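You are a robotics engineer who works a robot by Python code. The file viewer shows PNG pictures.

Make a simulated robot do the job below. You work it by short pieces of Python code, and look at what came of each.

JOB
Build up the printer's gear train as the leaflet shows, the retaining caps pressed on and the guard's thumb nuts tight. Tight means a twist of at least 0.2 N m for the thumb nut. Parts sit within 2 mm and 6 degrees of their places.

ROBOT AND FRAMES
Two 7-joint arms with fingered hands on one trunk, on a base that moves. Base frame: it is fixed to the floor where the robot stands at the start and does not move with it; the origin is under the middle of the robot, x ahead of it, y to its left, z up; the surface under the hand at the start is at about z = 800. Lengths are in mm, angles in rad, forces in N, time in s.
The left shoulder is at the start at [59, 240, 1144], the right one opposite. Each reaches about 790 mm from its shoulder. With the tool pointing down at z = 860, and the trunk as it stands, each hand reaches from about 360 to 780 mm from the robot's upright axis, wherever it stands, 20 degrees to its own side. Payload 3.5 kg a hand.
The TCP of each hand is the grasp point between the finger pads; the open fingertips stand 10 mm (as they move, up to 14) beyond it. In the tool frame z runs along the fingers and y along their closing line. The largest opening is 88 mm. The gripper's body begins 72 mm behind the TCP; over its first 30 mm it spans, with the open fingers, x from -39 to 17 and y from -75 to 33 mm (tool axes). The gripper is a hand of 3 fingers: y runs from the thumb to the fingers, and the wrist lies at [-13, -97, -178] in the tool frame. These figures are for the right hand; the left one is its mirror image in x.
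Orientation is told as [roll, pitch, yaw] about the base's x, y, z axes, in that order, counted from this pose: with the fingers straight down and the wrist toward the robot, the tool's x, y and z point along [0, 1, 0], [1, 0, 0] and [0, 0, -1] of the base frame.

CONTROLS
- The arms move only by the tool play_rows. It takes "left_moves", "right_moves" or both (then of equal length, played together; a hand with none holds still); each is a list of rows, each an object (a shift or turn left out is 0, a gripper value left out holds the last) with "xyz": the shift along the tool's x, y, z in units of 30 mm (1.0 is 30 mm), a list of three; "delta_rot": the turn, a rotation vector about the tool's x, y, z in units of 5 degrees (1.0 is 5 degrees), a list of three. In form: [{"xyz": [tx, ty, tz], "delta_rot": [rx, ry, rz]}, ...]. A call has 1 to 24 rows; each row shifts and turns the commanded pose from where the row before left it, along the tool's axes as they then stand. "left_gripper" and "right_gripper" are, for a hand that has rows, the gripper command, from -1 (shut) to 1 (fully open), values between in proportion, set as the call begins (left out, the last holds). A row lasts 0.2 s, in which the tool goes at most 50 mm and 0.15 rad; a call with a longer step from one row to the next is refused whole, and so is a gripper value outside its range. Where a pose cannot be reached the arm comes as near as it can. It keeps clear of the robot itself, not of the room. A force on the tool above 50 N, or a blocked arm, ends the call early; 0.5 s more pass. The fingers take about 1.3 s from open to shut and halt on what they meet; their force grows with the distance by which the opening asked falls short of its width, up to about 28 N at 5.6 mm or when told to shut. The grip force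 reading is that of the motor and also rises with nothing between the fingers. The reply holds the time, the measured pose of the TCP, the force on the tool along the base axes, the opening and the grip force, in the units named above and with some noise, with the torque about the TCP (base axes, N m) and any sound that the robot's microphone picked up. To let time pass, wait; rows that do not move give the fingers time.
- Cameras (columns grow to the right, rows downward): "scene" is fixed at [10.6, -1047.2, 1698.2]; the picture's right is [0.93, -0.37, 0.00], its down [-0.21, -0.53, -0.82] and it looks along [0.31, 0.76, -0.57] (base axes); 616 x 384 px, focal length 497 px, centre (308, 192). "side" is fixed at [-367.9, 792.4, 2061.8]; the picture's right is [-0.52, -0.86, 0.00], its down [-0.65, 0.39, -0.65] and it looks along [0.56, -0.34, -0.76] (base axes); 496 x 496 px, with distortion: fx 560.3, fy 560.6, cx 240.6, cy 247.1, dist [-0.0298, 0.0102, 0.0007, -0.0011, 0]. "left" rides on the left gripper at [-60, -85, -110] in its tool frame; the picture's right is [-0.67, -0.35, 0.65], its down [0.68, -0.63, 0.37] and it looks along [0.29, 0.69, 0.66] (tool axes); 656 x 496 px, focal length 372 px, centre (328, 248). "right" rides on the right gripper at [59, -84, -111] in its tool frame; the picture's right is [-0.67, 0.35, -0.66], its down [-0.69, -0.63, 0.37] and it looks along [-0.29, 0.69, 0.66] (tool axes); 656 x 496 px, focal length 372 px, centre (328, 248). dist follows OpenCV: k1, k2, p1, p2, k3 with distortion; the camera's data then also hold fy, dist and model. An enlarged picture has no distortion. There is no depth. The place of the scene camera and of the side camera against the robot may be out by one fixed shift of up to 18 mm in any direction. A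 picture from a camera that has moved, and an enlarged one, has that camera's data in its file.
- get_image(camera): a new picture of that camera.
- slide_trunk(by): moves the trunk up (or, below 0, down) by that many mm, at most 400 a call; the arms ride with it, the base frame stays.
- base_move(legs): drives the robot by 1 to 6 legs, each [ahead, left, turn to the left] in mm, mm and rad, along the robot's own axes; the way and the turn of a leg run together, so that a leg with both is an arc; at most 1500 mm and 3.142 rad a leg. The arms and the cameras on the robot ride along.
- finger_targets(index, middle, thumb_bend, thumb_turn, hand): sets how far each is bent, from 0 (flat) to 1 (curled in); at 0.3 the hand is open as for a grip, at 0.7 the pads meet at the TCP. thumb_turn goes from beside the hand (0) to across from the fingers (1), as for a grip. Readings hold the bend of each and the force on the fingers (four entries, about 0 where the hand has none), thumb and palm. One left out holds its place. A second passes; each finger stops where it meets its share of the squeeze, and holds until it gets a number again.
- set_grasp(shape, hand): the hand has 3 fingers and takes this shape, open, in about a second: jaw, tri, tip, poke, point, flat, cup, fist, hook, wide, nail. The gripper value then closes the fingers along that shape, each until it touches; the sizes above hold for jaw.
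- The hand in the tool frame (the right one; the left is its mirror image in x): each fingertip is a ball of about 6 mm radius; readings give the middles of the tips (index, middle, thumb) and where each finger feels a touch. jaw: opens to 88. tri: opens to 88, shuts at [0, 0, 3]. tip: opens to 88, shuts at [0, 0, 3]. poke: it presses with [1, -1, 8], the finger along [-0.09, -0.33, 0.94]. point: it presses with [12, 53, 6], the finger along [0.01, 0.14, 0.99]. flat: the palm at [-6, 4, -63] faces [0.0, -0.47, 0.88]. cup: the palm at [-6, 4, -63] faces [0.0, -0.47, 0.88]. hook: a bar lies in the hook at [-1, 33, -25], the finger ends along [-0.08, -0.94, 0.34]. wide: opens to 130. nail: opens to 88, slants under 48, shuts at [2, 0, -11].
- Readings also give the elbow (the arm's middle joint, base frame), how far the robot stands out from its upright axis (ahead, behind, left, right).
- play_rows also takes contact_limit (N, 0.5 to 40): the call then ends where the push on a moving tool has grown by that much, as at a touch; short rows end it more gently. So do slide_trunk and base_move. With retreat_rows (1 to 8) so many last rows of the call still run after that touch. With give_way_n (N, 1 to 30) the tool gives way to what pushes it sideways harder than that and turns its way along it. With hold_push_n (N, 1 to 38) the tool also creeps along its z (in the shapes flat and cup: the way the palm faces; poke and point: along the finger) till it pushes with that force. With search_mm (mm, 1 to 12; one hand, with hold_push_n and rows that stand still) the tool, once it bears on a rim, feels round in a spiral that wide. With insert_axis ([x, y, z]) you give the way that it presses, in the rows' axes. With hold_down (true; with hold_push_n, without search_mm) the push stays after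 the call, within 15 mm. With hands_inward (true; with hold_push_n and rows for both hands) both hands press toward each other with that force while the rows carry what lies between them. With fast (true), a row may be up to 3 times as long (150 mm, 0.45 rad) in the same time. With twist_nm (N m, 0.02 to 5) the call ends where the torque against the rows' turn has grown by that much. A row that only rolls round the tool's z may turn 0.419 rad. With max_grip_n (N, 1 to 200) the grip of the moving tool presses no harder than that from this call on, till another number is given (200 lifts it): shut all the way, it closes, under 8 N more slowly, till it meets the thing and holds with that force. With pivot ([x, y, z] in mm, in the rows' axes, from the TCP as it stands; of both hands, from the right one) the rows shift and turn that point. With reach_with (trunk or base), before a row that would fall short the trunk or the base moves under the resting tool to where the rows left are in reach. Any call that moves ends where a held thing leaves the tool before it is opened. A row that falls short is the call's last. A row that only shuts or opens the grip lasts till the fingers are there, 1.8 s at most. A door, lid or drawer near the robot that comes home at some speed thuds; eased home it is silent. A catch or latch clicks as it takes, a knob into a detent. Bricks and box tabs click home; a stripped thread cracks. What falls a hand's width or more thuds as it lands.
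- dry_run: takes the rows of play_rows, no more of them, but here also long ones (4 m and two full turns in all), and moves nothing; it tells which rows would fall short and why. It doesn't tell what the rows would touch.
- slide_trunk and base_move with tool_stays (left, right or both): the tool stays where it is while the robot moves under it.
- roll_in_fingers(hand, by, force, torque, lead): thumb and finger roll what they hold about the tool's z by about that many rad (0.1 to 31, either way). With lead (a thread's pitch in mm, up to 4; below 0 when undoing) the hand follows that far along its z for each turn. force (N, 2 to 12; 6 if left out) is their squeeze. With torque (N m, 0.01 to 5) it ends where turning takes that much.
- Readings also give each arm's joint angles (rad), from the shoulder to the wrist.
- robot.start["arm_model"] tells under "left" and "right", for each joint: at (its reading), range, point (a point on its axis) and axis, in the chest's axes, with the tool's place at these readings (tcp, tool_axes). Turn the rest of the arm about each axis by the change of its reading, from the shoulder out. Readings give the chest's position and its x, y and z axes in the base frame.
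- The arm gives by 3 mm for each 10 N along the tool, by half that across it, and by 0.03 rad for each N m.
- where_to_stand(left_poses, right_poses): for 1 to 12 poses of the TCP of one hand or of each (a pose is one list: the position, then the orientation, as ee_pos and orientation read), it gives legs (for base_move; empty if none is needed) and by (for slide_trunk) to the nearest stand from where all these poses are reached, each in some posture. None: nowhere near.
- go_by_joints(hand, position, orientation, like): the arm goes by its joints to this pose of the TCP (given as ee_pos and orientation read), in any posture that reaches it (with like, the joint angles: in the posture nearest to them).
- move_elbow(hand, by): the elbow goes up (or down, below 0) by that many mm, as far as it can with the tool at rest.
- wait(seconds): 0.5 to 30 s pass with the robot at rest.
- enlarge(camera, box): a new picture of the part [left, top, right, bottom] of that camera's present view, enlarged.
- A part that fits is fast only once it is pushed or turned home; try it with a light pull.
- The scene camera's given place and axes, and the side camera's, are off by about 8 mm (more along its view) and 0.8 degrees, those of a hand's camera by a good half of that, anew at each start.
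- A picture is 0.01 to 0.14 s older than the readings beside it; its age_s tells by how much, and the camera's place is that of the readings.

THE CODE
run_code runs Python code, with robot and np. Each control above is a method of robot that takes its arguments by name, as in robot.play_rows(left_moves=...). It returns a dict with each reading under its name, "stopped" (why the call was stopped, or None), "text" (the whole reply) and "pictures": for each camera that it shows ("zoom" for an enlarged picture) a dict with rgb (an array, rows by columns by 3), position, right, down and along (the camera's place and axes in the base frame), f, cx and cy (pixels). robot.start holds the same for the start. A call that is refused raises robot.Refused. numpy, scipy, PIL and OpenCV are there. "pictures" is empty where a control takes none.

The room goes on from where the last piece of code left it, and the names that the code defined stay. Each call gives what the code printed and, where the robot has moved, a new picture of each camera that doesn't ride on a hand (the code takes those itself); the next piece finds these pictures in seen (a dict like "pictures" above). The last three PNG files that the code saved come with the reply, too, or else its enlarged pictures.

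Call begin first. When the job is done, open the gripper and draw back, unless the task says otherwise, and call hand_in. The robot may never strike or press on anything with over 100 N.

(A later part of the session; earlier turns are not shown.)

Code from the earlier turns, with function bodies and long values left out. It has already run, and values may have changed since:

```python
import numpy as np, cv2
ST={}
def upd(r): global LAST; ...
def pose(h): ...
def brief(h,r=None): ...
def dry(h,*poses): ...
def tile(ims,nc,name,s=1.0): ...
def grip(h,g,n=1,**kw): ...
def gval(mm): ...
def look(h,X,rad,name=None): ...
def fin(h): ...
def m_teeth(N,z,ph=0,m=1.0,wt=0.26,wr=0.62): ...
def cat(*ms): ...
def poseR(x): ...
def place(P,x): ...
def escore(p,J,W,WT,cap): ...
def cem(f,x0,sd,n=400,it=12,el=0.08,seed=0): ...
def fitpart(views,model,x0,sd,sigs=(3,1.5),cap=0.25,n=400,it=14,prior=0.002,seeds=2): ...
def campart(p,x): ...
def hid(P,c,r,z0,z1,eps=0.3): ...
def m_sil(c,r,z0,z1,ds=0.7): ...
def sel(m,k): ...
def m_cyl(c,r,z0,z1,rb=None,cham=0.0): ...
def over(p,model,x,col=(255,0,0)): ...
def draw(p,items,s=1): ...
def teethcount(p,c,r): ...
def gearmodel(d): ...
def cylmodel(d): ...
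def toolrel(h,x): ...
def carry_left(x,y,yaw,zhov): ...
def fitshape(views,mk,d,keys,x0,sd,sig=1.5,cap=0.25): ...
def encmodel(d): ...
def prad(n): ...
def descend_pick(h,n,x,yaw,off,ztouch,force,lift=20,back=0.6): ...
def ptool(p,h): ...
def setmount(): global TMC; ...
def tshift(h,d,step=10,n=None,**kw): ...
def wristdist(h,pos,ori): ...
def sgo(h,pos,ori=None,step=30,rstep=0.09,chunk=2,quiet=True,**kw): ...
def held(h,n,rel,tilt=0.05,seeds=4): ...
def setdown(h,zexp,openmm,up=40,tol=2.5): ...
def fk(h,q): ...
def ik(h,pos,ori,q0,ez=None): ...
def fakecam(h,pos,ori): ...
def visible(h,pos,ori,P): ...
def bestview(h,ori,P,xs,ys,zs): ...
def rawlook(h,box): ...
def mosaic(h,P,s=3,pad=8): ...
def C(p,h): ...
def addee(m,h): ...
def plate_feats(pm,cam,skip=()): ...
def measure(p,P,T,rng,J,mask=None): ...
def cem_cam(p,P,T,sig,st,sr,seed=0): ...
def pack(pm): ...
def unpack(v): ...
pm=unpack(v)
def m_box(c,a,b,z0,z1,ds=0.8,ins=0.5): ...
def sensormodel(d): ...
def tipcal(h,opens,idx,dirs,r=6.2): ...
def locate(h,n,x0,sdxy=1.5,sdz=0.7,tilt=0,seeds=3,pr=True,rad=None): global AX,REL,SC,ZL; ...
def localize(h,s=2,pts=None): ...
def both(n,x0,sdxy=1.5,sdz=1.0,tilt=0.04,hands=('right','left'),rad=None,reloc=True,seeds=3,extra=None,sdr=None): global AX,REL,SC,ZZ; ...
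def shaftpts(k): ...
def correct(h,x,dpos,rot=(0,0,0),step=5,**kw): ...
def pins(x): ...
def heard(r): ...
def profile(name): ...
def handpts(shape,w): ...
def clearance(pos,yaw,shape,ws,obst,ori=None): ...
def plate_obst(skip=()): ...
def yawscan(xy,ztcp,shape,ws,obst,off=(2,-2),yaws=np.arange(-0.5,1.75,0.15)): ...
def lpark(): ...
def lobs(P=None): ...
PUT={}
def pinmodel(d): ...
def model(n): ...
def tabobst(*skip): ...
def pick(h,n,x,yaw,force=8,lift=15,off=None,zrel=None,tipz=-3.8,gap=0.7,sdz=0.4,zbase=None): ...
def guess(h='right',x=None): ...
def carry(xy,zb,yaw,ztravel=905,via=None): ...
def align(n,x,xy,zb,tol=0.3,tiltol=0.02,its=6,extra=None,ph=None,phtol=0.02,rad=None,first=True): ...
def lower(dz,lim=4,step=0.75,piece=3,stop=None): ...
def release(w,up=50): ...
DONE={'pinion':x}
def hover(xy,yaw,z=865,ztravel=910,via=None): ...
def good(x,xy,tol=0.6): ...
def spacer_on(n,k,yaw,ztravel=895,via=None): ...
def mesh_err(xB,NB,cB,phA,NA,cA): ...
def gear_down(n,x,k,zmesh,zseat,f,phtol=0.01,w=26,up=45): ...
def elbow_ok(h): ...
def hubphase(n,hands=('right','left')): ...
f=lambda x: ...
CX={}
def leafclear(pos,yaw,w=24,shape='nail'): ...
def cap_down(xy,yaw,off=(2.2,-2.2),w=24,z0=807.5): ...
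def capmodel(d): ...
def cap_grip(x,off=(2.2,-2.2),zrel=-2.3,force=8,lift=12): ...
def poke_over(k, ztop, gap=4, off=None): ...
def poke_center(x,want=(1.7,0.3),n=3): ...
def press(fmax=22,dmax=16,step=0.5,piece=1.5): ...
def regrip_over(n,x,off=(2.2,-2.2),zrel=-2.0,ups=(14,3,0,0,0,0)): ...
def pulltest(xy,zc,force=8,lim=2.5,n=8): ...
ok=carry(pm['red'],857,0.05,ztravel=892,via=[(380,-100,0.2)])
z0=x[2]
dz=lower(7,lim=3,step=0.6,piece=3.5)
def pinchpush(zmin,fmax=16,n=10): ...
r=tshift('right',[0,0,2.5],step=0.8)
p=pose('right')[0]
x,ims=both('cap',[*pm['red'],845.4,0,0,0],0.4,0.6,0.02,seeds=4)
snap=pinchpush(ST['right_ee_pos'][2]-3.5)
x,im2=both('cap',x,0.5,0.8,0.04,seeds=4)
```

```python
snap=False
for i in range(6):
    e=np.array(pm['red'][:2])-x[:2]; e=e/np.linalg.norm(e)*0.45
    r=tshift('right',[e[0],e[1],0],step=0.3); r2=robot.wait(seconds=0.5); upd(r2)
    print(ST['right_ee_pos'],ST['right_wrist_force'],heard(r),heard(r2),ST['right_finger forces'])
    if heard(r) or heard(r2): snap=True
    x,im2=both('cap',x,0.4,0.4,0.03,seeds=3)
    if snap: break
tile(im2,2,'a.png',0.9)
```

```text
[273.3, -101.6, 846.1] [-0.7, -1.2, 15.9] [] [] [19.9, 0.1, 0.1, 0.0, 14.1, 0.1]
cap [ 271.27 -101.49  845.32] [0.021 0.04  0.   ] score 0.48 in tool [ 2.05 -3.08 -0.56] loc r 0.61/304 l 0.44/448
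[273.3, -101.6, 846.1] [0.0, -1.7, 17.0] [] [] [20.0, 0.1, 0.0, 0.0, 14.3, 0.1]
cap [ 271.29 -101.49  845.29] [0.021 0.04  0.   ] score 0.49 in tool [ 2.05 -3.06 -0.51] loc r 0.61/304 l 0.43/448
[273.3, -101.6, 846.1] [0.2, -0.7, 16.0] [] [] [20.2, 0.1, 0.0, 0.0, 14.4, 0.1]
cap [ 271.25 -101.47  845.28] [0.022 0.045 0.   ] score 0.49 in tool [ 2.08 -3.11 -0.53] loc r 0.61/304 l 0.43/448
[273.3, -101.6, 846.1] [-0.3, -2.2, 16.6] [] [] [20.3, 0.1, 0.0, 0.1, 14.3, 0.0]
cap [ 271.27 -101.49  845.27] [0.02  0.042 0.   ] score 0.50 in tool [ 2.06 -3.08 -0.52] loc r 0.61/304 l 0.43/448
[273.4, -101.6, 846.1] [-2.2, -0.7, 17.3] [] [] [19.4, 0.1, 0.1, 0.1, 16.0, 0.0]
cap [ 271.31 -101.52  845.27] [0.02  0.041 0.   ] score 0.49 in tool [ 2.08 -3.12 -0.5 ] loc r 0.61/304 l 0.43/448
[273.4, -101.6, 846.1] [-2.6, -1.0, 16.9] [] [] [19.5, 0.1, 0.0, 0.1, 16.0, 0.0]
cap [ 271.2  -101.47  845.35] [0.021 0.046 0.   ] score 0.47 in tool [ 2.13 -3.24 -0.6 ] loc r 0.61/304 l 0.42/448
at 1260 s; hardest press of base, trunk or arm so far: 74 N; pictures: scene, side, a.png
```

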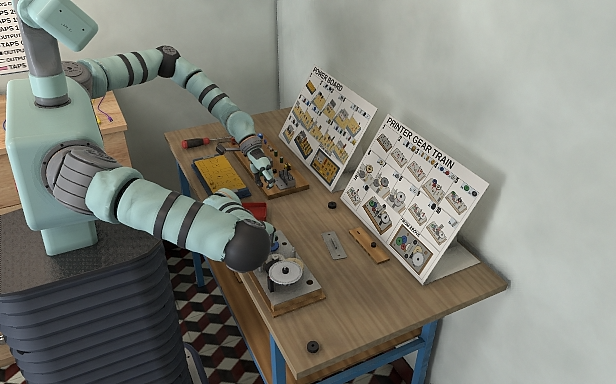

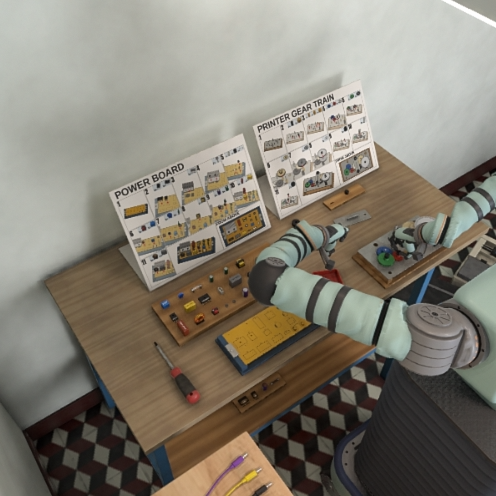

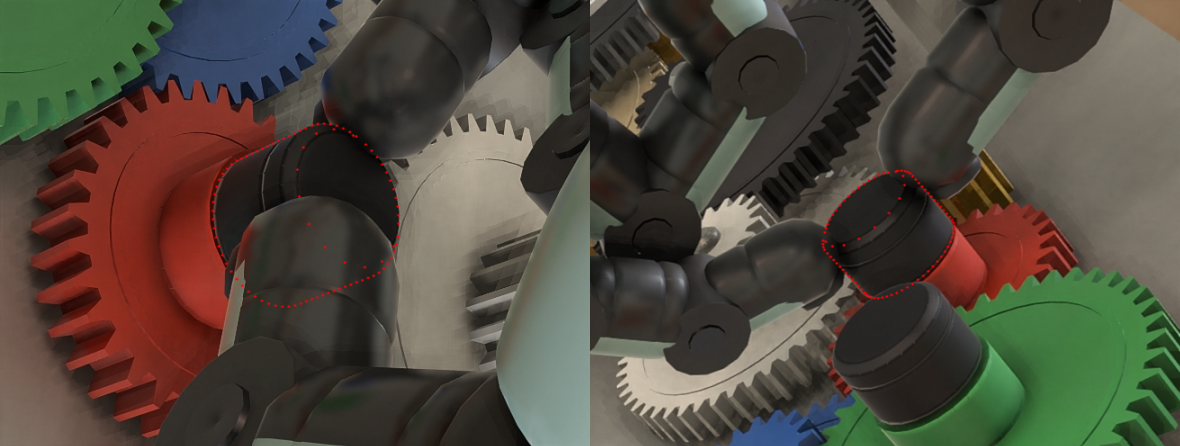

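```python
SOUNDS=[]
if '_upd0' not in globals():
    _upd0=upd
    def upd(r):
        try:
            for l in r['text'].split('\n'):
                if l.startswith('heard') or 'leant' in l: SOUNDS.append((r.get('time'),l)); print('   >>>',l)
        except Exception as e: pass
        return _upd0(r)
for i in range(8):
    r=tshift('right',[-0.25,0.15,1.5],step=0.6)
    if ST['right_wrist_force'][2]<3.5: break
print(brief('right'))
grip('right',gval(22),3)
x,ims=both('cap',x*[1,1,1,0,0,0],0.4,0.6,0.02,seeds=4)
x1,im2=regrip_over('cap',x,off=(2.3,-2.2),zrel=-2.2,ups=(0,0,0,0))
grip('right',-1,10,max_grip_n=18); print(brief('right'),fin('right'))
x,im2=both('cap',x,0.5,0.6,0.03,seeds=4); tile(ims+im2,2,'a.png',0.8)
```

```text
right t=1263.3 pos [273.9, -102.1, 847.0] ori [-0.002, 0.0, 0.053] F [0.1, -1.4, 1.0] M [0.0, -0.03, -0.01] open 8.3 grip 9.8 stop=None
cap [ 271.44 -101.48  845.3 ] [0.017 0.001 0.   ] score 0.70 in tool [ 1.69 -3.29  0.1 ] loc r 0.60/304 l 0.43/448
cap [ 271.43 -101.49  845.31] [0.017 0.001 0.   ] score 0.71 in tool [ 2.59 -2.04 -1.61] loc r 0.62/298 l 0.44/448
right t=1268.2 pos [272.3, -102.9, 844.4] ori [-0.003, 0.0, 0.052] F [2.1, -0.9, 2.9] M [0.05, 0.01, -0.01] open 8.3 grip 18.3 stop=None tips [[3.8, 10.3, -9.0], [-7.2, -2.5, -48.8], [1.8, -12.0, -12.3]] f [16.1, 0.1, 0.0, 0.0, 13.9, 0.1] touch [[0.5, 6.4, -6.6], None, [1.6, -7.7, -9.6]]
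cap [ 271.5  -101.46  845.3 ] [0.02  0.003 0.   ] score 0.48 in tool [ 3.07 -2.06 -1.2 ] loc r 0.61/299 l 0.43/448
at 1268 s; hardest press of base, trunk or arm so far: 74 N; pictures: scene, side, a.png
```

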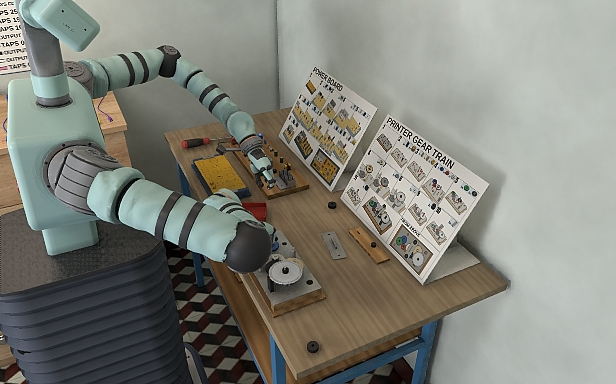

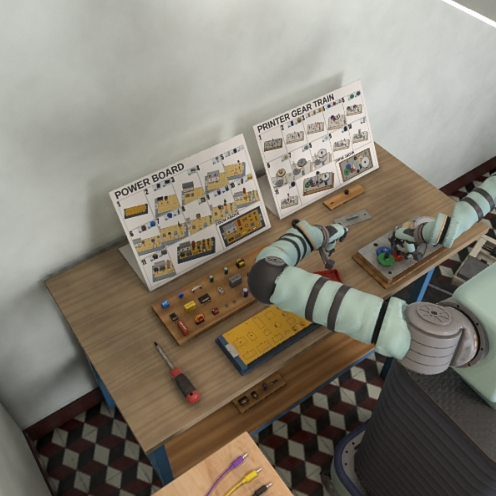

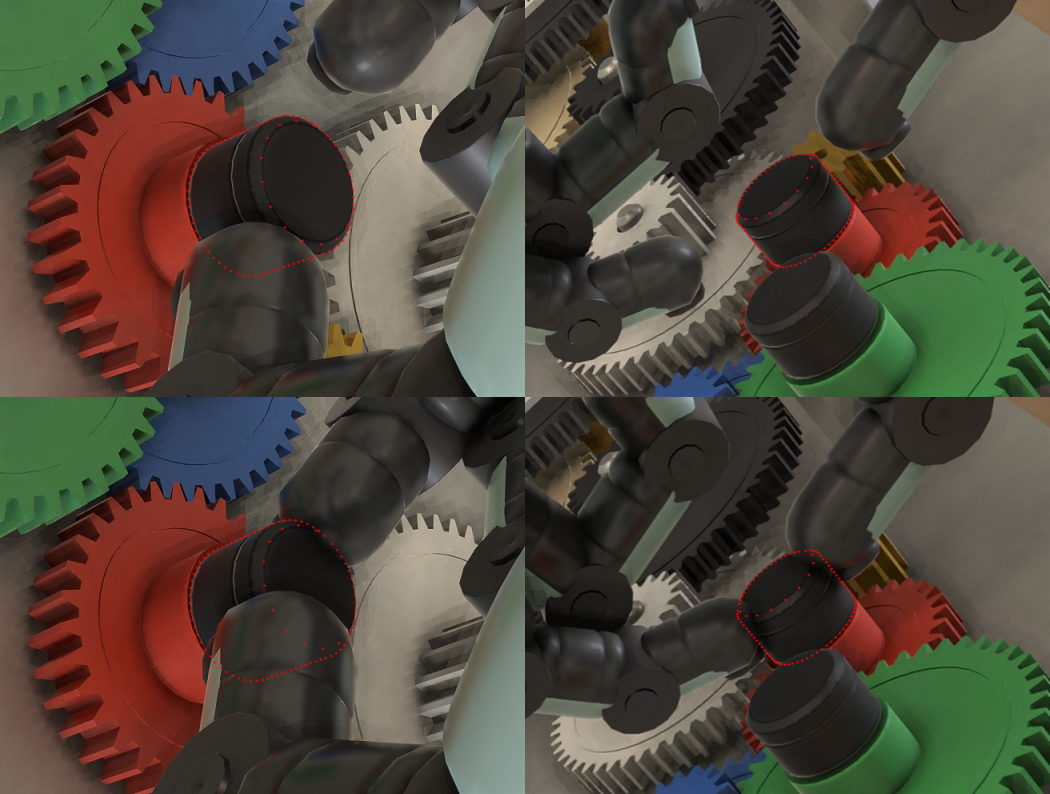

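```python
za=look('left',[*pm['red'],850],12)
for i in range(5):
    r=tshift('right',[0,0,0.8],step=0.4); upd(robot.wait(seconds=0.5)); print(ST['right_ee_pos'],ST['right_wrist_force'],ST['right_opening'])
    if ST['right_wrist_force'][2]<-2.5: break
zb=look('left',[*pm['red'],850],12)
x,im2=both('cap',x+[0,0,1,0,0,0],0.5,1.2,0.03,seeds=5); tile([np.asarray(za['rgb']),np.asarray(zb['rgb'])]+im2,2,'a.png',0.8)
```

```text
[273.9, -104.2, 845.4] [2.9, -1.3, 0.6] 8.3
[274.1, -104.2, 845.5] [0.9, -1.1, -1.2] 8.0
[274.3, -104.2, 845.9] [1.0, -1.0, -3.1] 7.7
cap [ 271.49 -101.55  845.26] [ 0.02 -0.    0.  ] score 0.46 in tool [ 3.02 -2.38 -0.58] loc r 0.61/304 l 0.43/448
at 1271 s; hardest press of base, trunk or arm so far: 74 N; pictures: scene, side, a.png
```

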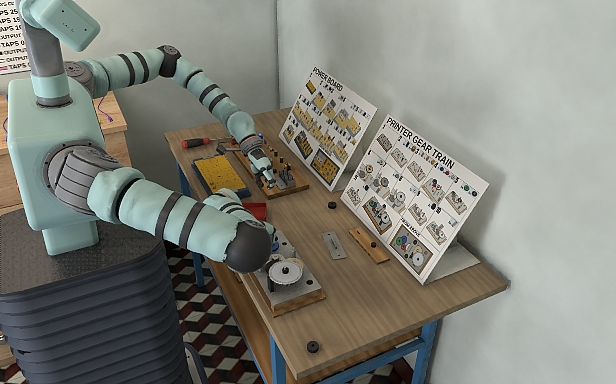

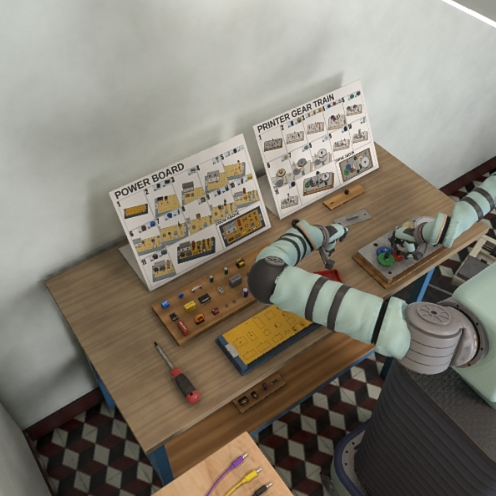

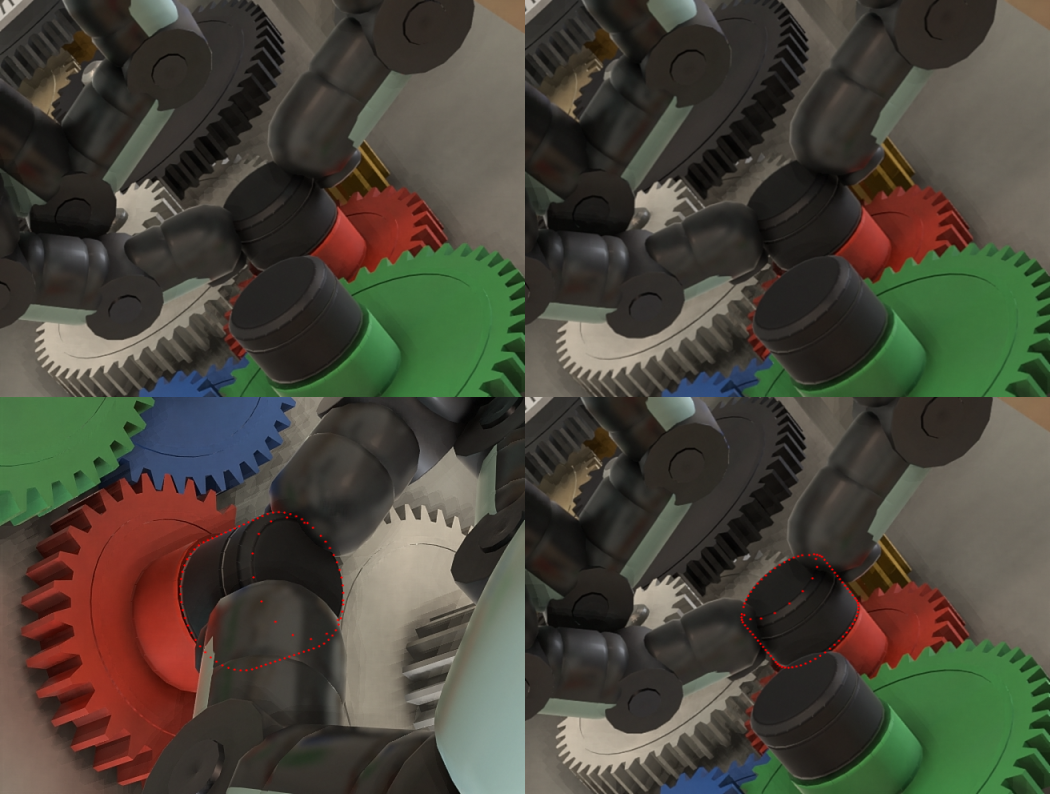

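```python
for d in ([0.4,-0.4,0],[0.4,-0.4,0],[0,0,0.5],[-0.8,0.8,0],[-0.6,0.6,0.3],[0.6,-0.6,0]):
    r=tshift('right',d,step=0.3); upd(robot.wait(seconds=0.8)); print(ST['right_ee_pos'],ST['right_wrist_force'],ST['right_opening'],ST['right_finger forces'])
    if ST['right_wrist_force'][2]<-5: break
zb=look('left',[*pm['red'],850],12)
x,im2=both('cap',[*pm['red'],846,0,0,0],0.5,1.2,0.03,seeds=5); tile([np.asarray(za['rgb']),np.asarray(zb['rgb'])],2,'a.png',1)
r=robot.get_image(camera='left'); print({k:v for k,v in r.items() if k!='pictures'})
```

```text
[274.2, -102.8, 845.1] [0.4, -0.2, -3.5] 7.7 [14.0, 0.0, 0.0, 0.0, 13.3, 0.1]
[274.3, -102.6, 845.3] [1.6, 0.2, -2.7] 7.0 [14.0, 0.0, 0.0, 0.1, 12.9, 0.1]
[274.3, -102.6, 845.4] [1.0, 0.1, -2.0] 7.0 [14.1, 0.1, 0.0, 0.0, 12.9, 0.0]
[274.2, -102.5, 845.5] [2.5, -1.7, -3.9] 7.2 [14.4, 0.1, 0.0, 0.1, 11.9, 0.0]
[274.0, -102.4, 845.6] [4.6, -1.2, -4.3] 6.8 [16.0, 0.0, 0.0, 0.0, 11.5, 0.0]
[274.1, -102.4, 845.6] [2.9, -0.6, -3.4] 6.8 [15.2, 0.1, 0.1, 0.1, 12.5, 0.0]
cap [ 271.42 -101.48  845.25] [ 0.018 -0.008  0.   ] score 0.46 in tool [ 2.69 -2.37  0.07] loc r 0.61/303 l 0.43/448
{'stopped': None, 'text': 'taken', 'taken': ''}
at 1280 s; hardest press of base, trunk or arm so far: 74 N; pictures: scene, side, a.png
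```

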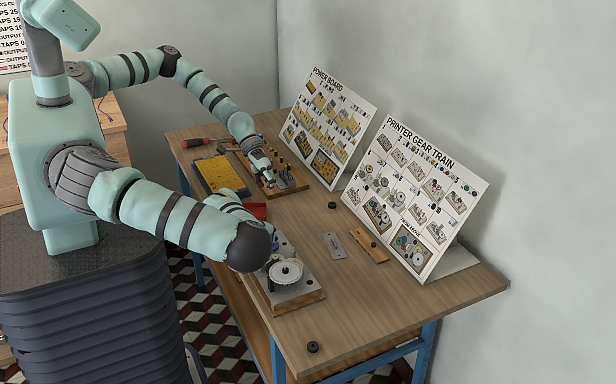

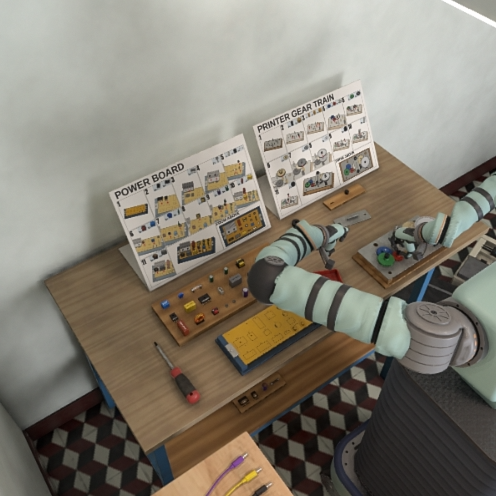

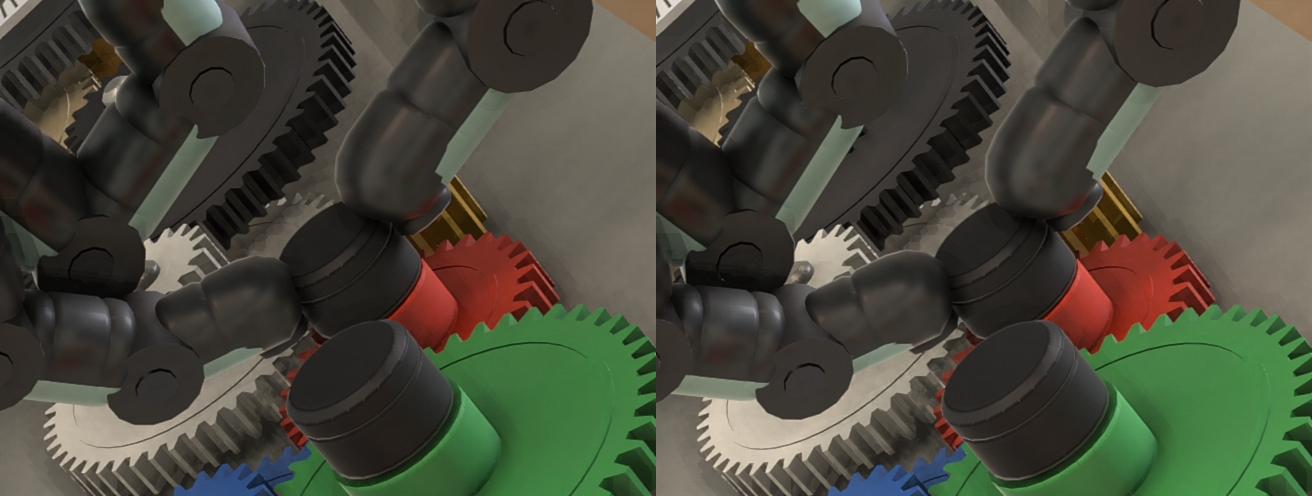

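```python
tshift('right',[0.5,0,-1.5],step=0.6)
print(release(22,50))
x,ims=both('cap',[*pm['red'],845.4,0,0,0],0.4,0.6,0.02,seeds=4); DONE['capR']=x; PUT['capR']=(*pm['red'][:2],7,855.3)
print(lpark())
p=pose('right')[0]
print(sgo('right',[p[0],p[1],905],None,chunk=4),sgo('right',[380,-110,905],[0,0,0.4],chunk=4),sgo('right',[500,-155,880],[0,0,0.7],chunk=4))
r=robot.slide_trunk(by=-130,tool_stays='both'); upd(r); print(r['stopped'],ST['left_elbow'],ST['right_elbow'],ST['chest position'])
x,im2=cap_down(CX[1],1.08); tile(ims+im2,2,'a.png',0.8); print(brief('right'),fin('right'))
```

```text
True
cap [ 271.36 -101.55  845.25] [0.013 0.01  0.   ] score 0.79 in tool [ 2.23 -2.56 49.58] loc r 0.77/247 l 0.45/448
True
True True True
None [31.8, 490.2, 1260.6] [205.0, -402.9, 1111.5] [-93.0, 25.3, 1068.3]
cap [ 572.08 -155.58  807.22] [0. 0. 0.] score 0.61 in tool [ 2.78 -3.51 14.38] [0.001 0.   ]
cap [ 572.45 -156.    807.12] [0. 0. 0.] score 0.59 in tool [ 1.84 -2.11  8.51] [-0.001  0.001]
cap [ 572.33 -154.01  807.04] [0. 0. 0.] score 0.66 in tool [ 2.91 -1.46 -0.46] [0.001 0.001]
cap [ 572.18 -156.37  806.59] [0. 0. 0.] score 0.62 in tool [ 2.01 -2.34 -2.75] [-0.     0.001]
right t=1304.1 pos [575.0, -154.9, 804.0] ori [-0.001, -0.002, 1.084] F [-0.1, 0.1, 0.1] M [0.03, -0.01, -0.05] open 22.5 grip 0.2 stop=None tips [[0.8, 18.4, -10.0], [-8.4, -2.6, -40.4], [0.6, -18.4, -10.8]] f [0.0, 0.1, 0.1, 0.0, 0.1, 0.1] touch None
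at 1304 s; hardest press of base, trunk or arm so far: 74 N; pictures: scene, side, a.png
```

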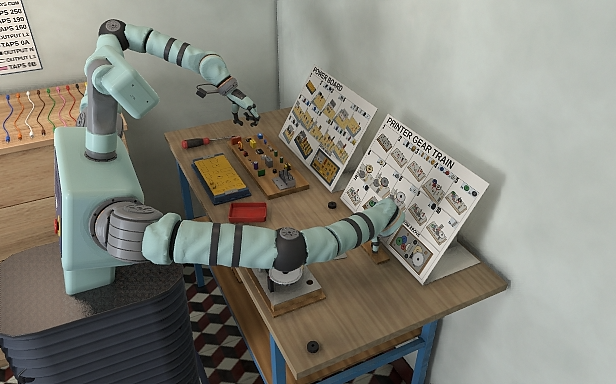

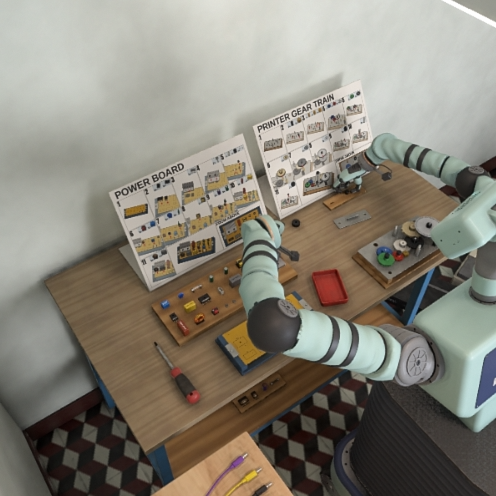

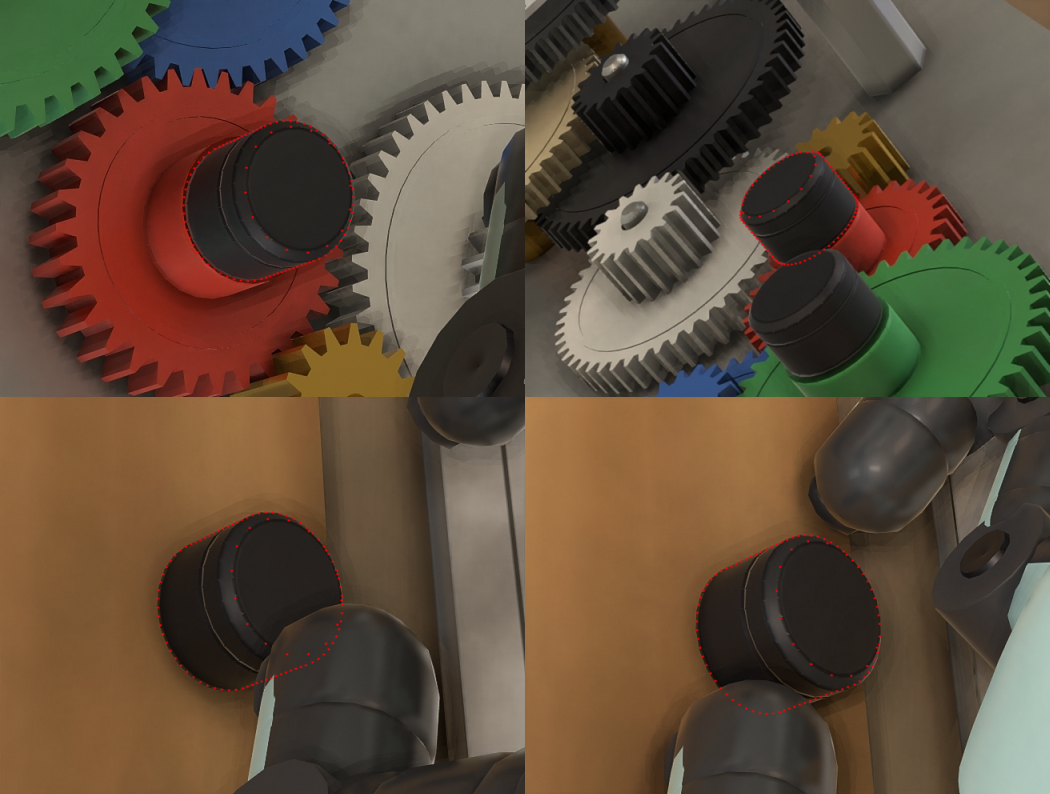

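```python
x,ims=cap_grip(x,off=(1.5,-2.2),zrel=-3.4,force=7)
if x is not None:
    print(sgo('right',[565,-158,845],None,chunk=5,step=12), sgo('right',[440,-210,850],[0,0,0.6],chunk=4,step=25),fin('right'))
    r=robot.slide_trunk(by=130,tool_stays='both'); upd(r); print(r['stopped'],ST['left_elbow'],ST['right_elbow'],ST['chest position'])
    x=guess(); x,a=locate('right','cap',x,1,0.7,0.05,seeds=4); print(fin('right')); ims.append(a)
tile(ims,3,'a.png',0.7)
```

```text
cap [ 572.11 -156.4   806.64] [0. 0. 0.] score 0.63 in tool [ 2.07 -2.41 -2.8 ] [-0.     0.001]
cap [ 573.08 -155.42  806.88] [0. 0. 0.] score 0.65 in tool [ 1.55 -1.93 -2.85] [-0.     0.002]
F [-0.1, -0.6, -0.5] open 8.1 tips [[3.0, 7.9, -10.1], [-7.0, -1.8, -49.1], [3.3, -12.5, -11.8]] f [6.1, 0.1, 0.1, 0.0, 6.3, 0.0] touch [[2.0, 5.7, -9.4], None, [2.3, -7.5, -11.4]]
right t=1308.6 pos [573.3, -153.6, 815.9] ori [-0.001, -0.001, 1.082] F [0.3, 0.1, 0.2] M [0.05, 0.02, -0.02] open 8.1 grip 6.7 stop=None []
cap [ 572.91 -155.43  820.44] [0.014 0.143 0.   ] score 0.49 in tool [ 1.97 -2.31 -4.82] [-0.132  0.057]
tips [[3.0, 7.9, -10.1], [-7.0, -1.8, -49.1], [3.3, -12.5, -11.8]] f [6.0, 0.1, 0.0, 0.1, 6.3, 0.0] touch [[2.0, 5.0, -9.3], None, [1.8, -7.8, -11.6]]
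True True tips [[3.2, 7.9, -11.1], [-7.0, -1.8, -49.1], [3.3, -12.5, -11.8]] f [6.6, 0.1, 0.1, 0.0, 6.4, 0.1] touch [[1.1, 3.8, -10.9], None, [1.7, -8.9, -11.7]]
None [71.2, 476.0, 1344.6] [156.0, -409.7, 1180.1] [-141.2, 21.6, 1203.8]
cap [ 435.54 -210.42  857.77] [0.176 0.167 0.   ] score 0.59 in tool [ 2.35 -2.88 -5.91] [-0.234  0.038]
tips [[3.2, 7.9, -11.1], [-7.0, -1.8, -49.1], [3.3, -12.5, -11.8]] f [6.2, 0.1, 0.0, 0.1, 6.1, 0.0] touch [[1.0, 4.5, -10.0], None, [1.8, -9.1, -11.5]]
at 1314 s; hardest press of base, trunk or arm so far: 74 N; pictures: scene, side, a.png
```

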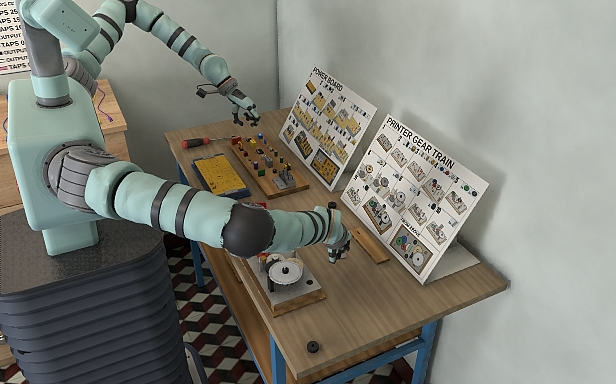

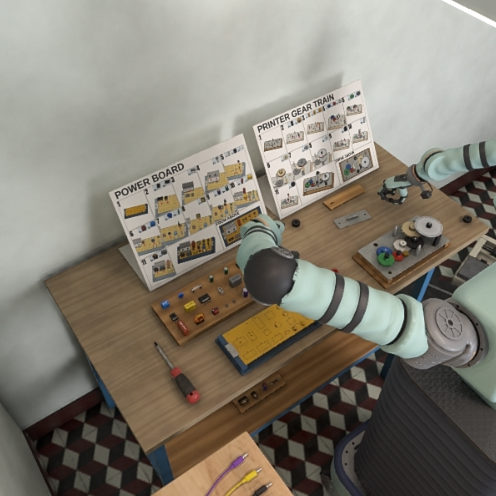

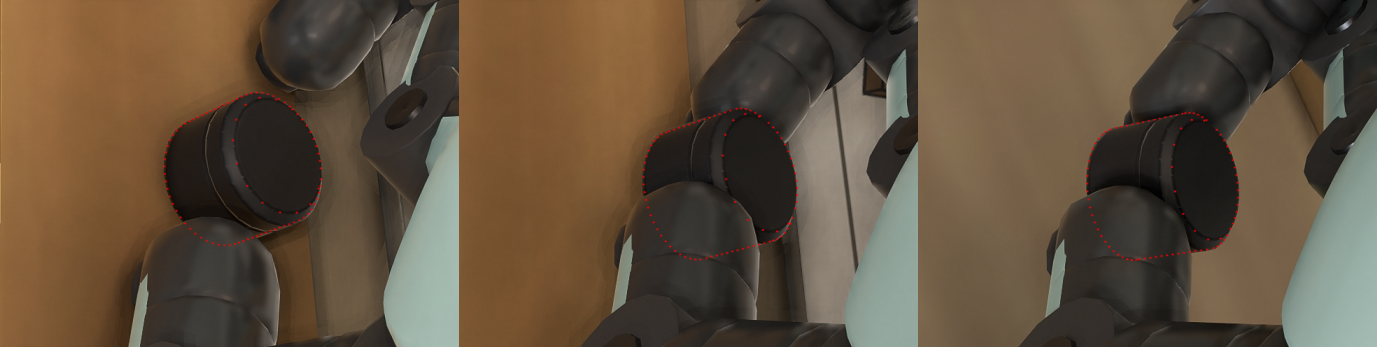

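```python
x=correct('right',x,[0,0,810-x[2]],[-x[3]*1.1,-x[4]*1.1,0],step=12)
x,a=locate('right','cap',x,1,0.7,0.06,seeds=4)
r=tshift('right',[0,0,-14],step=1.5,contact_limit=2.5); print(brief('right'),fin('right'))
print(release(24,18))
p=pose('right')[0]; sgo('right',p,[0,0,0.6],chunk=4)
x,a2=locate('right','cap',[x[0],x[1],800,0,0,0],2,0.7,0.0,seeds=5); tile([a,a2],2,'a.png',0.9)
```

```text
cap [ 437.1  -209.07  812.1 ] [-0.065 -0.035  0.   ] score 0.58 in tool [ 1.57 -2.16 -5.62] [-0.182  0.053]
right t=1318.5 pos [440.2, -211.7, 797.4] ori [-0.258, -0.045, 0.607] F [1.4, 0.0, 0.8] M [0.0, -0.01, -0.01] open 8.0 grip 7.0 stop=stopped in row 9 (right hand): the force on the tool changed by as much as was asked; the commanded pose now lies on the row's line, as far along as the tool got tips [[3.2, 7.9, -11.1], [-7.0, -1.8, -49.1], [2.7, -11.7, -11.9]] f [6.9, 0.0, 0.1, 0.0, 7.6, 0.0] touch [[2.6, 5.5, -11.4], None, [4.6, -7.8, -11.3]]
finger touches tips [[2.2, 17.8, -11.0], [-7.0, -4.6, -39.3], [0.7, -20.8, -11.1]] f [0.0, 0.0, 0.0, 0.0, 2.3, 0.0] touch [None, None, [5.5, -16.7, -5.2]]
True
cap [ 435.79 -208.75  799.66] [0. 0. 0.] score 0.67 in tool [ 5.91 -4.53 13.71] [-0.002 -0.003]
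at 1324 s; hardest press of base, trunk or arm so far: 74 N; pictures: scene, side, a.png
```

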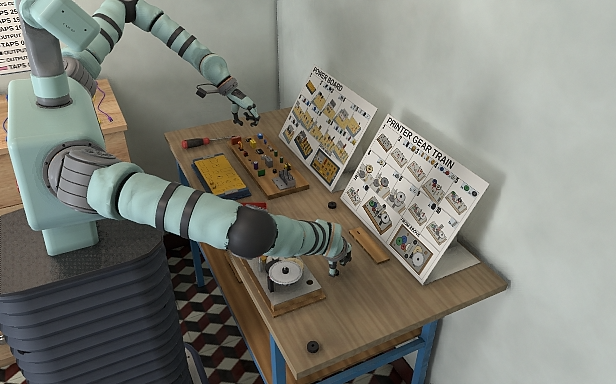

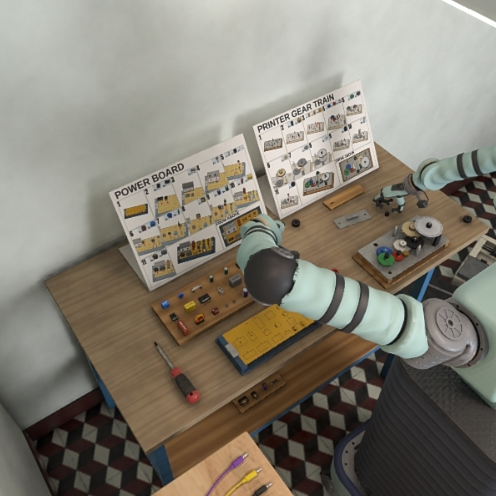

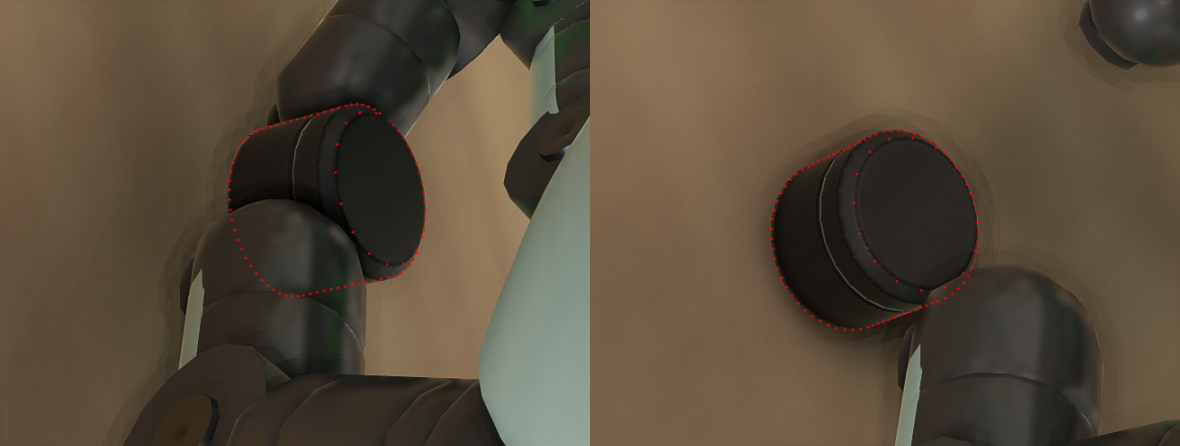

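```python
print(lobs())
for up in (11,3):
    e=REL-[2.1,-2.2,-3.5+up]; r=tshift('right',pose('right')[1]@e,step=3,contact_limit=3); x,a=locate('right','cap',x,1,0.5,seeds=3)
x,ims=cap_grip(x,off=(2.1,-2.2),zrel=-3.1,force=7)
tile(ims,2,'a.png',0.8)
```

```text
True
cap [ 435.49 -208.44  799.28] [0. 0. 0.] score 0.53 in tool [ 1.4  -1.65  7.79] [-0.003 -0.003]
cap [ 436.07 -209.87  799.03] [0. 0. 0.] score 0.58 in tool [ 1.24 -2.    0.83] [-0.002 -0.004]
cap [ 436.22 -209.87  798.89] [0. 0. 0.] score 0.59 in tool [ 1.16 -1.87  0.97] [-0.002 -0.004]
cap [ 436.3  -209.19  799.62] [0. 0. 0.] score 0.63 in tool [ 1.87 -2.15 -3.37] [-0.003 -0.002]
F [-0.5, -0.4, -0.5] open 8.5 tips [[2.7, 9.4, -10.4], [-7.1, -2.3, -48.3], [2.1, -12.6, -11.4]] f [5.6, 0.0, 0.0, 0.0, 5.5, 0.0] touch [[3.1, 4.3, -9.6], None, [2.6, -7.7, -12.5]]
right t=1334.6 pos [436.9, -208.8, 806.7] ori [-0.004, 0.003, 0.594] F [0.9, 0.5, 0.2] M [0.01, 0.04, 0.02] open 8.6 grip 6.4 stop=None []
cap [ 435.54 -208.41  812.53] [-0.009  0.04   0.   ] score 0.48 in tool [ 2.69 -1.39 -3.93] [-0.018  0.036]
tips [[2.7, 9.4, -10.4], [-7.1, -2.3, -48.3], [2.1, -12.6, -11.4]] f [5.5, 0.0, 0.0, 0.0, 5.5, 0.0] touch [[2.7, 5.0, -9.7], None, [3.2, -7.7, -11.9]]
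at 1335 s; hardest press of base, trunk or arm so far: 74 N; pictures: scene, side, a.png
```

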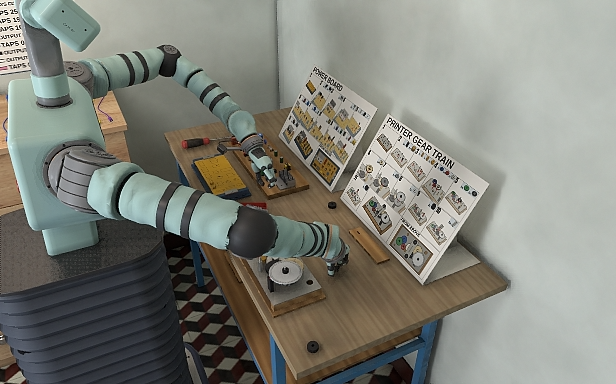

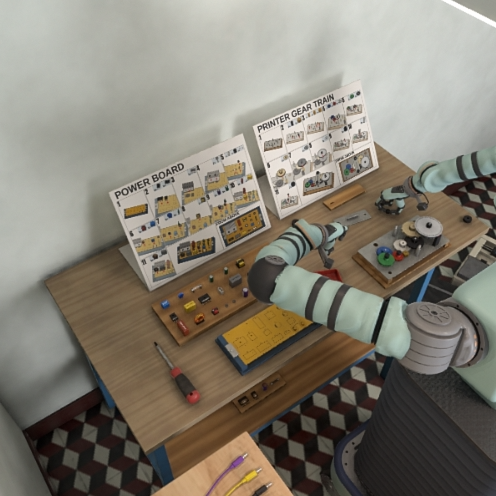

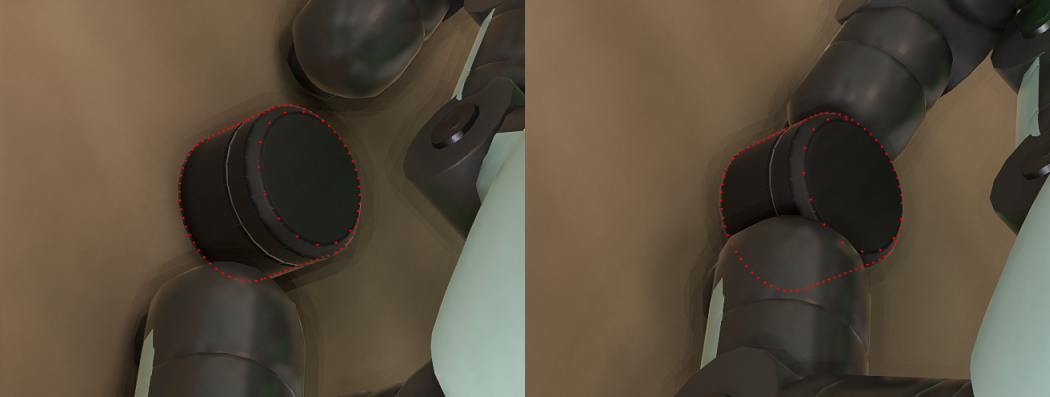

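```python
ok=carry(pm['grey'],894,0.6,ztravel=900); print(ok,brief('right'),ST['right_joint angles'],ST['right_elbow'])
if ok:
    x=guess(); x,ims=both('cap',x,1.5,1,0.07,extra=shaftpts('grey'),seeds=5)
    x,ims=align('cap',x,pm['grey'],889.5,extra=shaftpts('grey'),tol=0.4,tiltol=0.04,first=False,its=5); tile(ims,2,'a.png',0.9); print(fin('right'),brief('right'))
```

```text
tips [[2.7, 8.6, -10.6], [-7.1, -2.3, -48.3], [2.1, -12.6, -11.4]] f [5.6, 0.0, 0.0, 0.0, 5.4, 0.0] touch [[2.7, 3.9, -10.9], None, [2.9, -7.2, -11.0]]
True right t=1339.2 pos [294.2, -227.2, 890.3] ori [0.0, 0.003, 0.601] F [0.6, -0.9, -0.3] M [-0.03, 0.01, 0.0] open 8.5 grip 6.8 stop=None [1.126, 1.511, -1.573, 2.145, 0.894, -0.553, 0.988] [69.0, -478.3, 1228.5]
cap [ 291.01 -225.58  894.71] [0.049 0.027 0.   ] score 0.54 in tool [ 3.89 -2.67 -5.87] loc r 0.55/354 l 0.47/448
cap [ 290.11 -226.11  889.55] [-0.006  0.025  0.   ] score 0.54 in tool [ 3.84 -2.74 -5.82] loc r 0.52/290 l 0.47/448
cap [ 290.23 -226.38  890.05] [-0.005  0.018  0.   ] score 0.52 in tool [ 3.83 -2.78 -5.96] loc r 0.52/290 l 0.47/448
cap [ 290.22 -224.63  889.44] [-0.014  0.016  0.   ] score 0.53 in tool [ 3.83 -2.89 -5.98] loc r 0.52/290 l 0.48/448
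cap [ 289.94 -224.43  889.56] [-0.022 -0.002  0.   ] score 0.57 in tool [ 4.07 -3.08 -6.05] loc r 0.52/291 l 0.47/448
cap [ 289.96 -224.41  889.61] [-0.023 -0.007  0.   ] score 0.57 in tool [ 4.07 -3.08 -6.08] loc r 0.52/291 l 0.47/448
left over [-0.41  0.68  0.11] [-0.023 -0.007]
tips [[2.6, 7.8, -11.1], [-7.1, -1.0, -48.6], [4.8, -12.8, -12.3]] f [5.2, 0.0, 0.0, 0.0, 5.1, 0.0] touch [[3.1, 4.7, -10.6], None, [3.8, -8.8, -11.9]] right t=1341.8 pos [294.0, -225.1, 883.8] ori [-0.036, 0.027, 0.6] F [-1.0, -0.2, -0.5] M [0.0, 0.0, 0.0] open 8.8 grip 7.0 stop=None
at 1342 s; hardest press of base, trunk or arm so far: 74 N; pictures: scene, side, a.png
```

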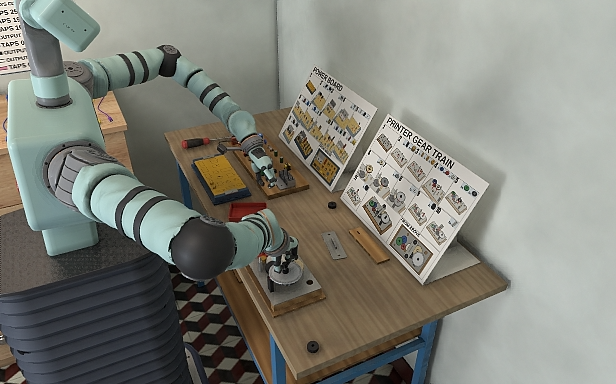

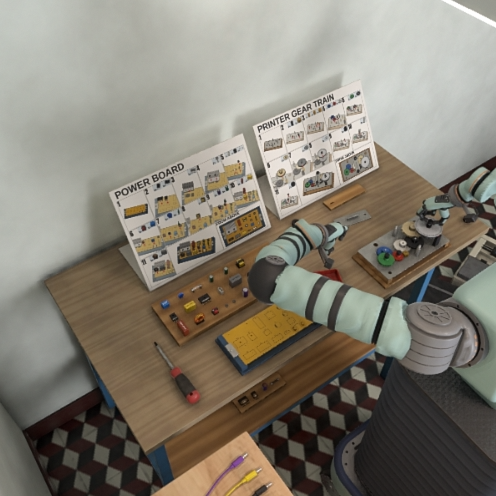

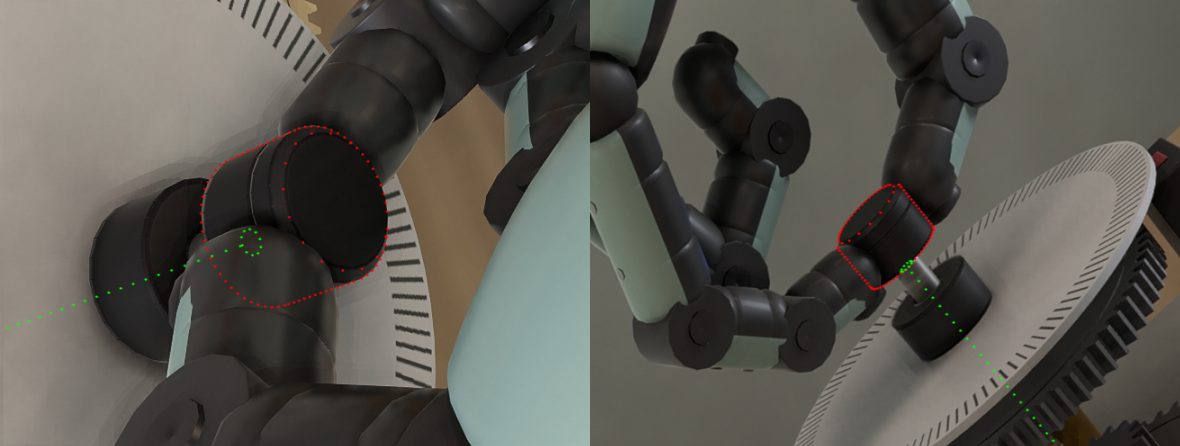

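```python
x,ims=align('cap',x,pm['grey'],888.8,extra=shaftpts('grey'),tol=0.5,tiltol=0.05,first=False,its=3)
if good(x*[1,1,1,0,0,0],pm['grey'],0.8):
    z0=x[2]; dz=lower(6,lim=3,step=0.6,piece=3); x[2]=z0-dz
    x,ims=both('cap',x,0.8,0.8,0.04,extra=shaftpts('grey'),seeds=4)
tile(ims,2,'a.png',0.9); print(fin('right'),brief('right'))
```

```text
cap [ 291.15 -225.35  888.52] [-0.016  0.003  0.   ] score 0.56 in tool [ 4.02 -3.05 -6.18] loc r 0.52/285 l 0.47/448
cap [ 290.26 -225.4   889.23] [-0.011  0.017  0.   ] score 0.54 in tool [ 3.71 -3.16 -6.5 ] loc r 0.51/288 l 0.48/448
left over [-0.11 -0.31  0.43] [-0.011  0.017]
  cmd 3.0 z 881.2 F [0.2, -0.9, -0.7] [] 
  cmd 6.0 z 877.6 F [-0.7, -0.2, -0.2] [] 
cap [ 289.93 -225.29  884.22] [-0.007  0.074  0.   ] score 0.51 in tool [ 3.94 -3.38 -6.79] loc r 0.52/282 l 0.48/448
tips [[2.6, 7.8, -11.1], [-7.1, -1.0, -48.6], [2.1, -13.3, -11.5]] f [5.7, 0.0, 0.0, 0.0, 5.5, 0.0] touch [[1.7, 4.7, -11.4], None, [1.9, -8.0, -12.3]] right t=1345.2 pos [294.5, -225.7, 877.6] ori [-0.036, 0.027, 0.6] F [-0.7, -0.2, -0.2] M [0.01, -0.01, 0.01] open 8.9 grip 6.9 stop=None
at 1345 s; hardest press of base, trunk or arm so far: 74 N; pictures: scene, side, a.png
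```

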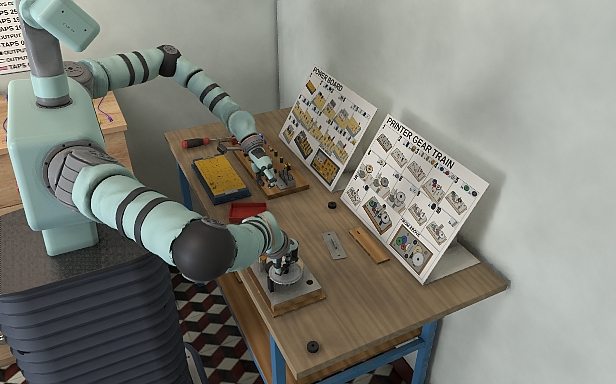

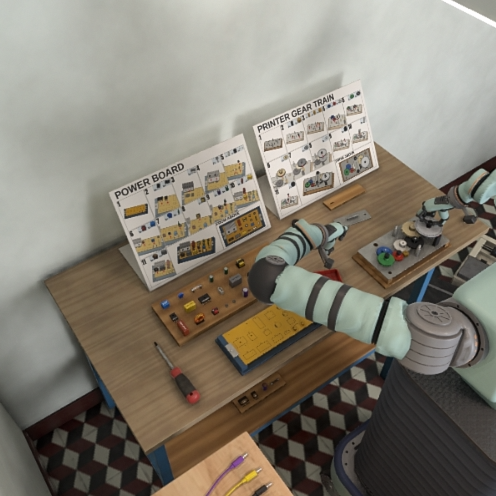

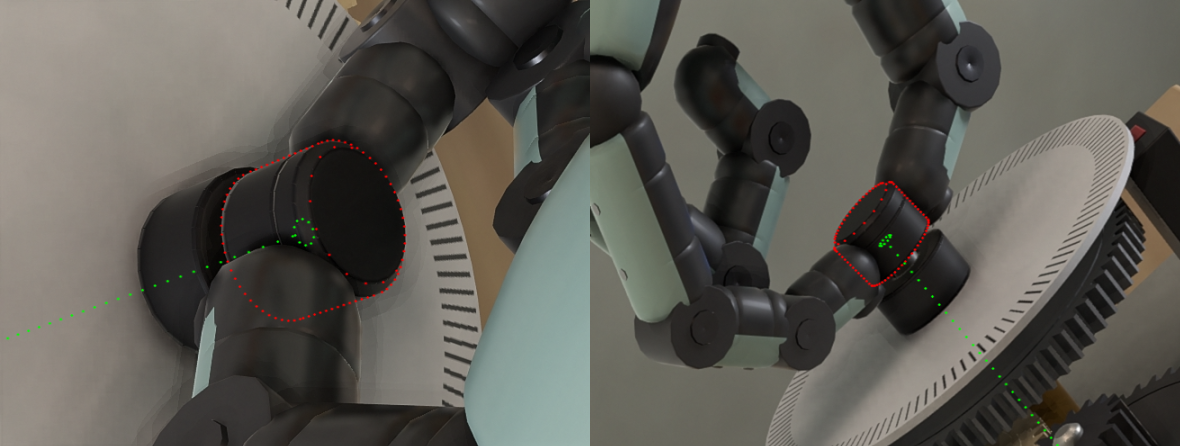

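```python
dz=lower(3,lim=2.5,step=0.5,piece=1.5)
print(release(24,14))
p=pose('right')[0]; sgo('right',p,[0,0,0.6],chunk=4)
x,ims=both('cap',[*pm['grey'],881.5,0,0,0],0.4,0.9,0.03,seeds=5)
if abs(x[2]-881.4)<1:
    x1,im2=regrip_over('cap',x,off=(2.3,-2.2),zrel=-1.2,ups=(5,0,0,0,0)); ims+=im2
tile(ims,2,'a.png',0.8); print(brief('right'))
```

```text
cmd 1.5 z 877.5 F [0.6, 0.6, 0.3] [] 
  cmd 3.0 z 877.6 F [0.5, 0.3, 2.3] [] STOP
True
cap [ 290.24 -225.39  882.66] [ 0.024 -0.004  0.   ] score 0.72 in tool [ 6.21 -2.99  6.91] loc r 0.54/343 l 0.47/448
right t=1351.6 pos [295.2, -228.3, 891.1] ori [-0.002, 0.004, 0.599] F [0.6, 0.4, 0.2] M [0.0, -0.04, 0.01] open 24.3 grip 0.0 stop=None
at 1352 s; hardest press of base, trunk or arm so far: 74 N; pictures: scene, side, a.png
```

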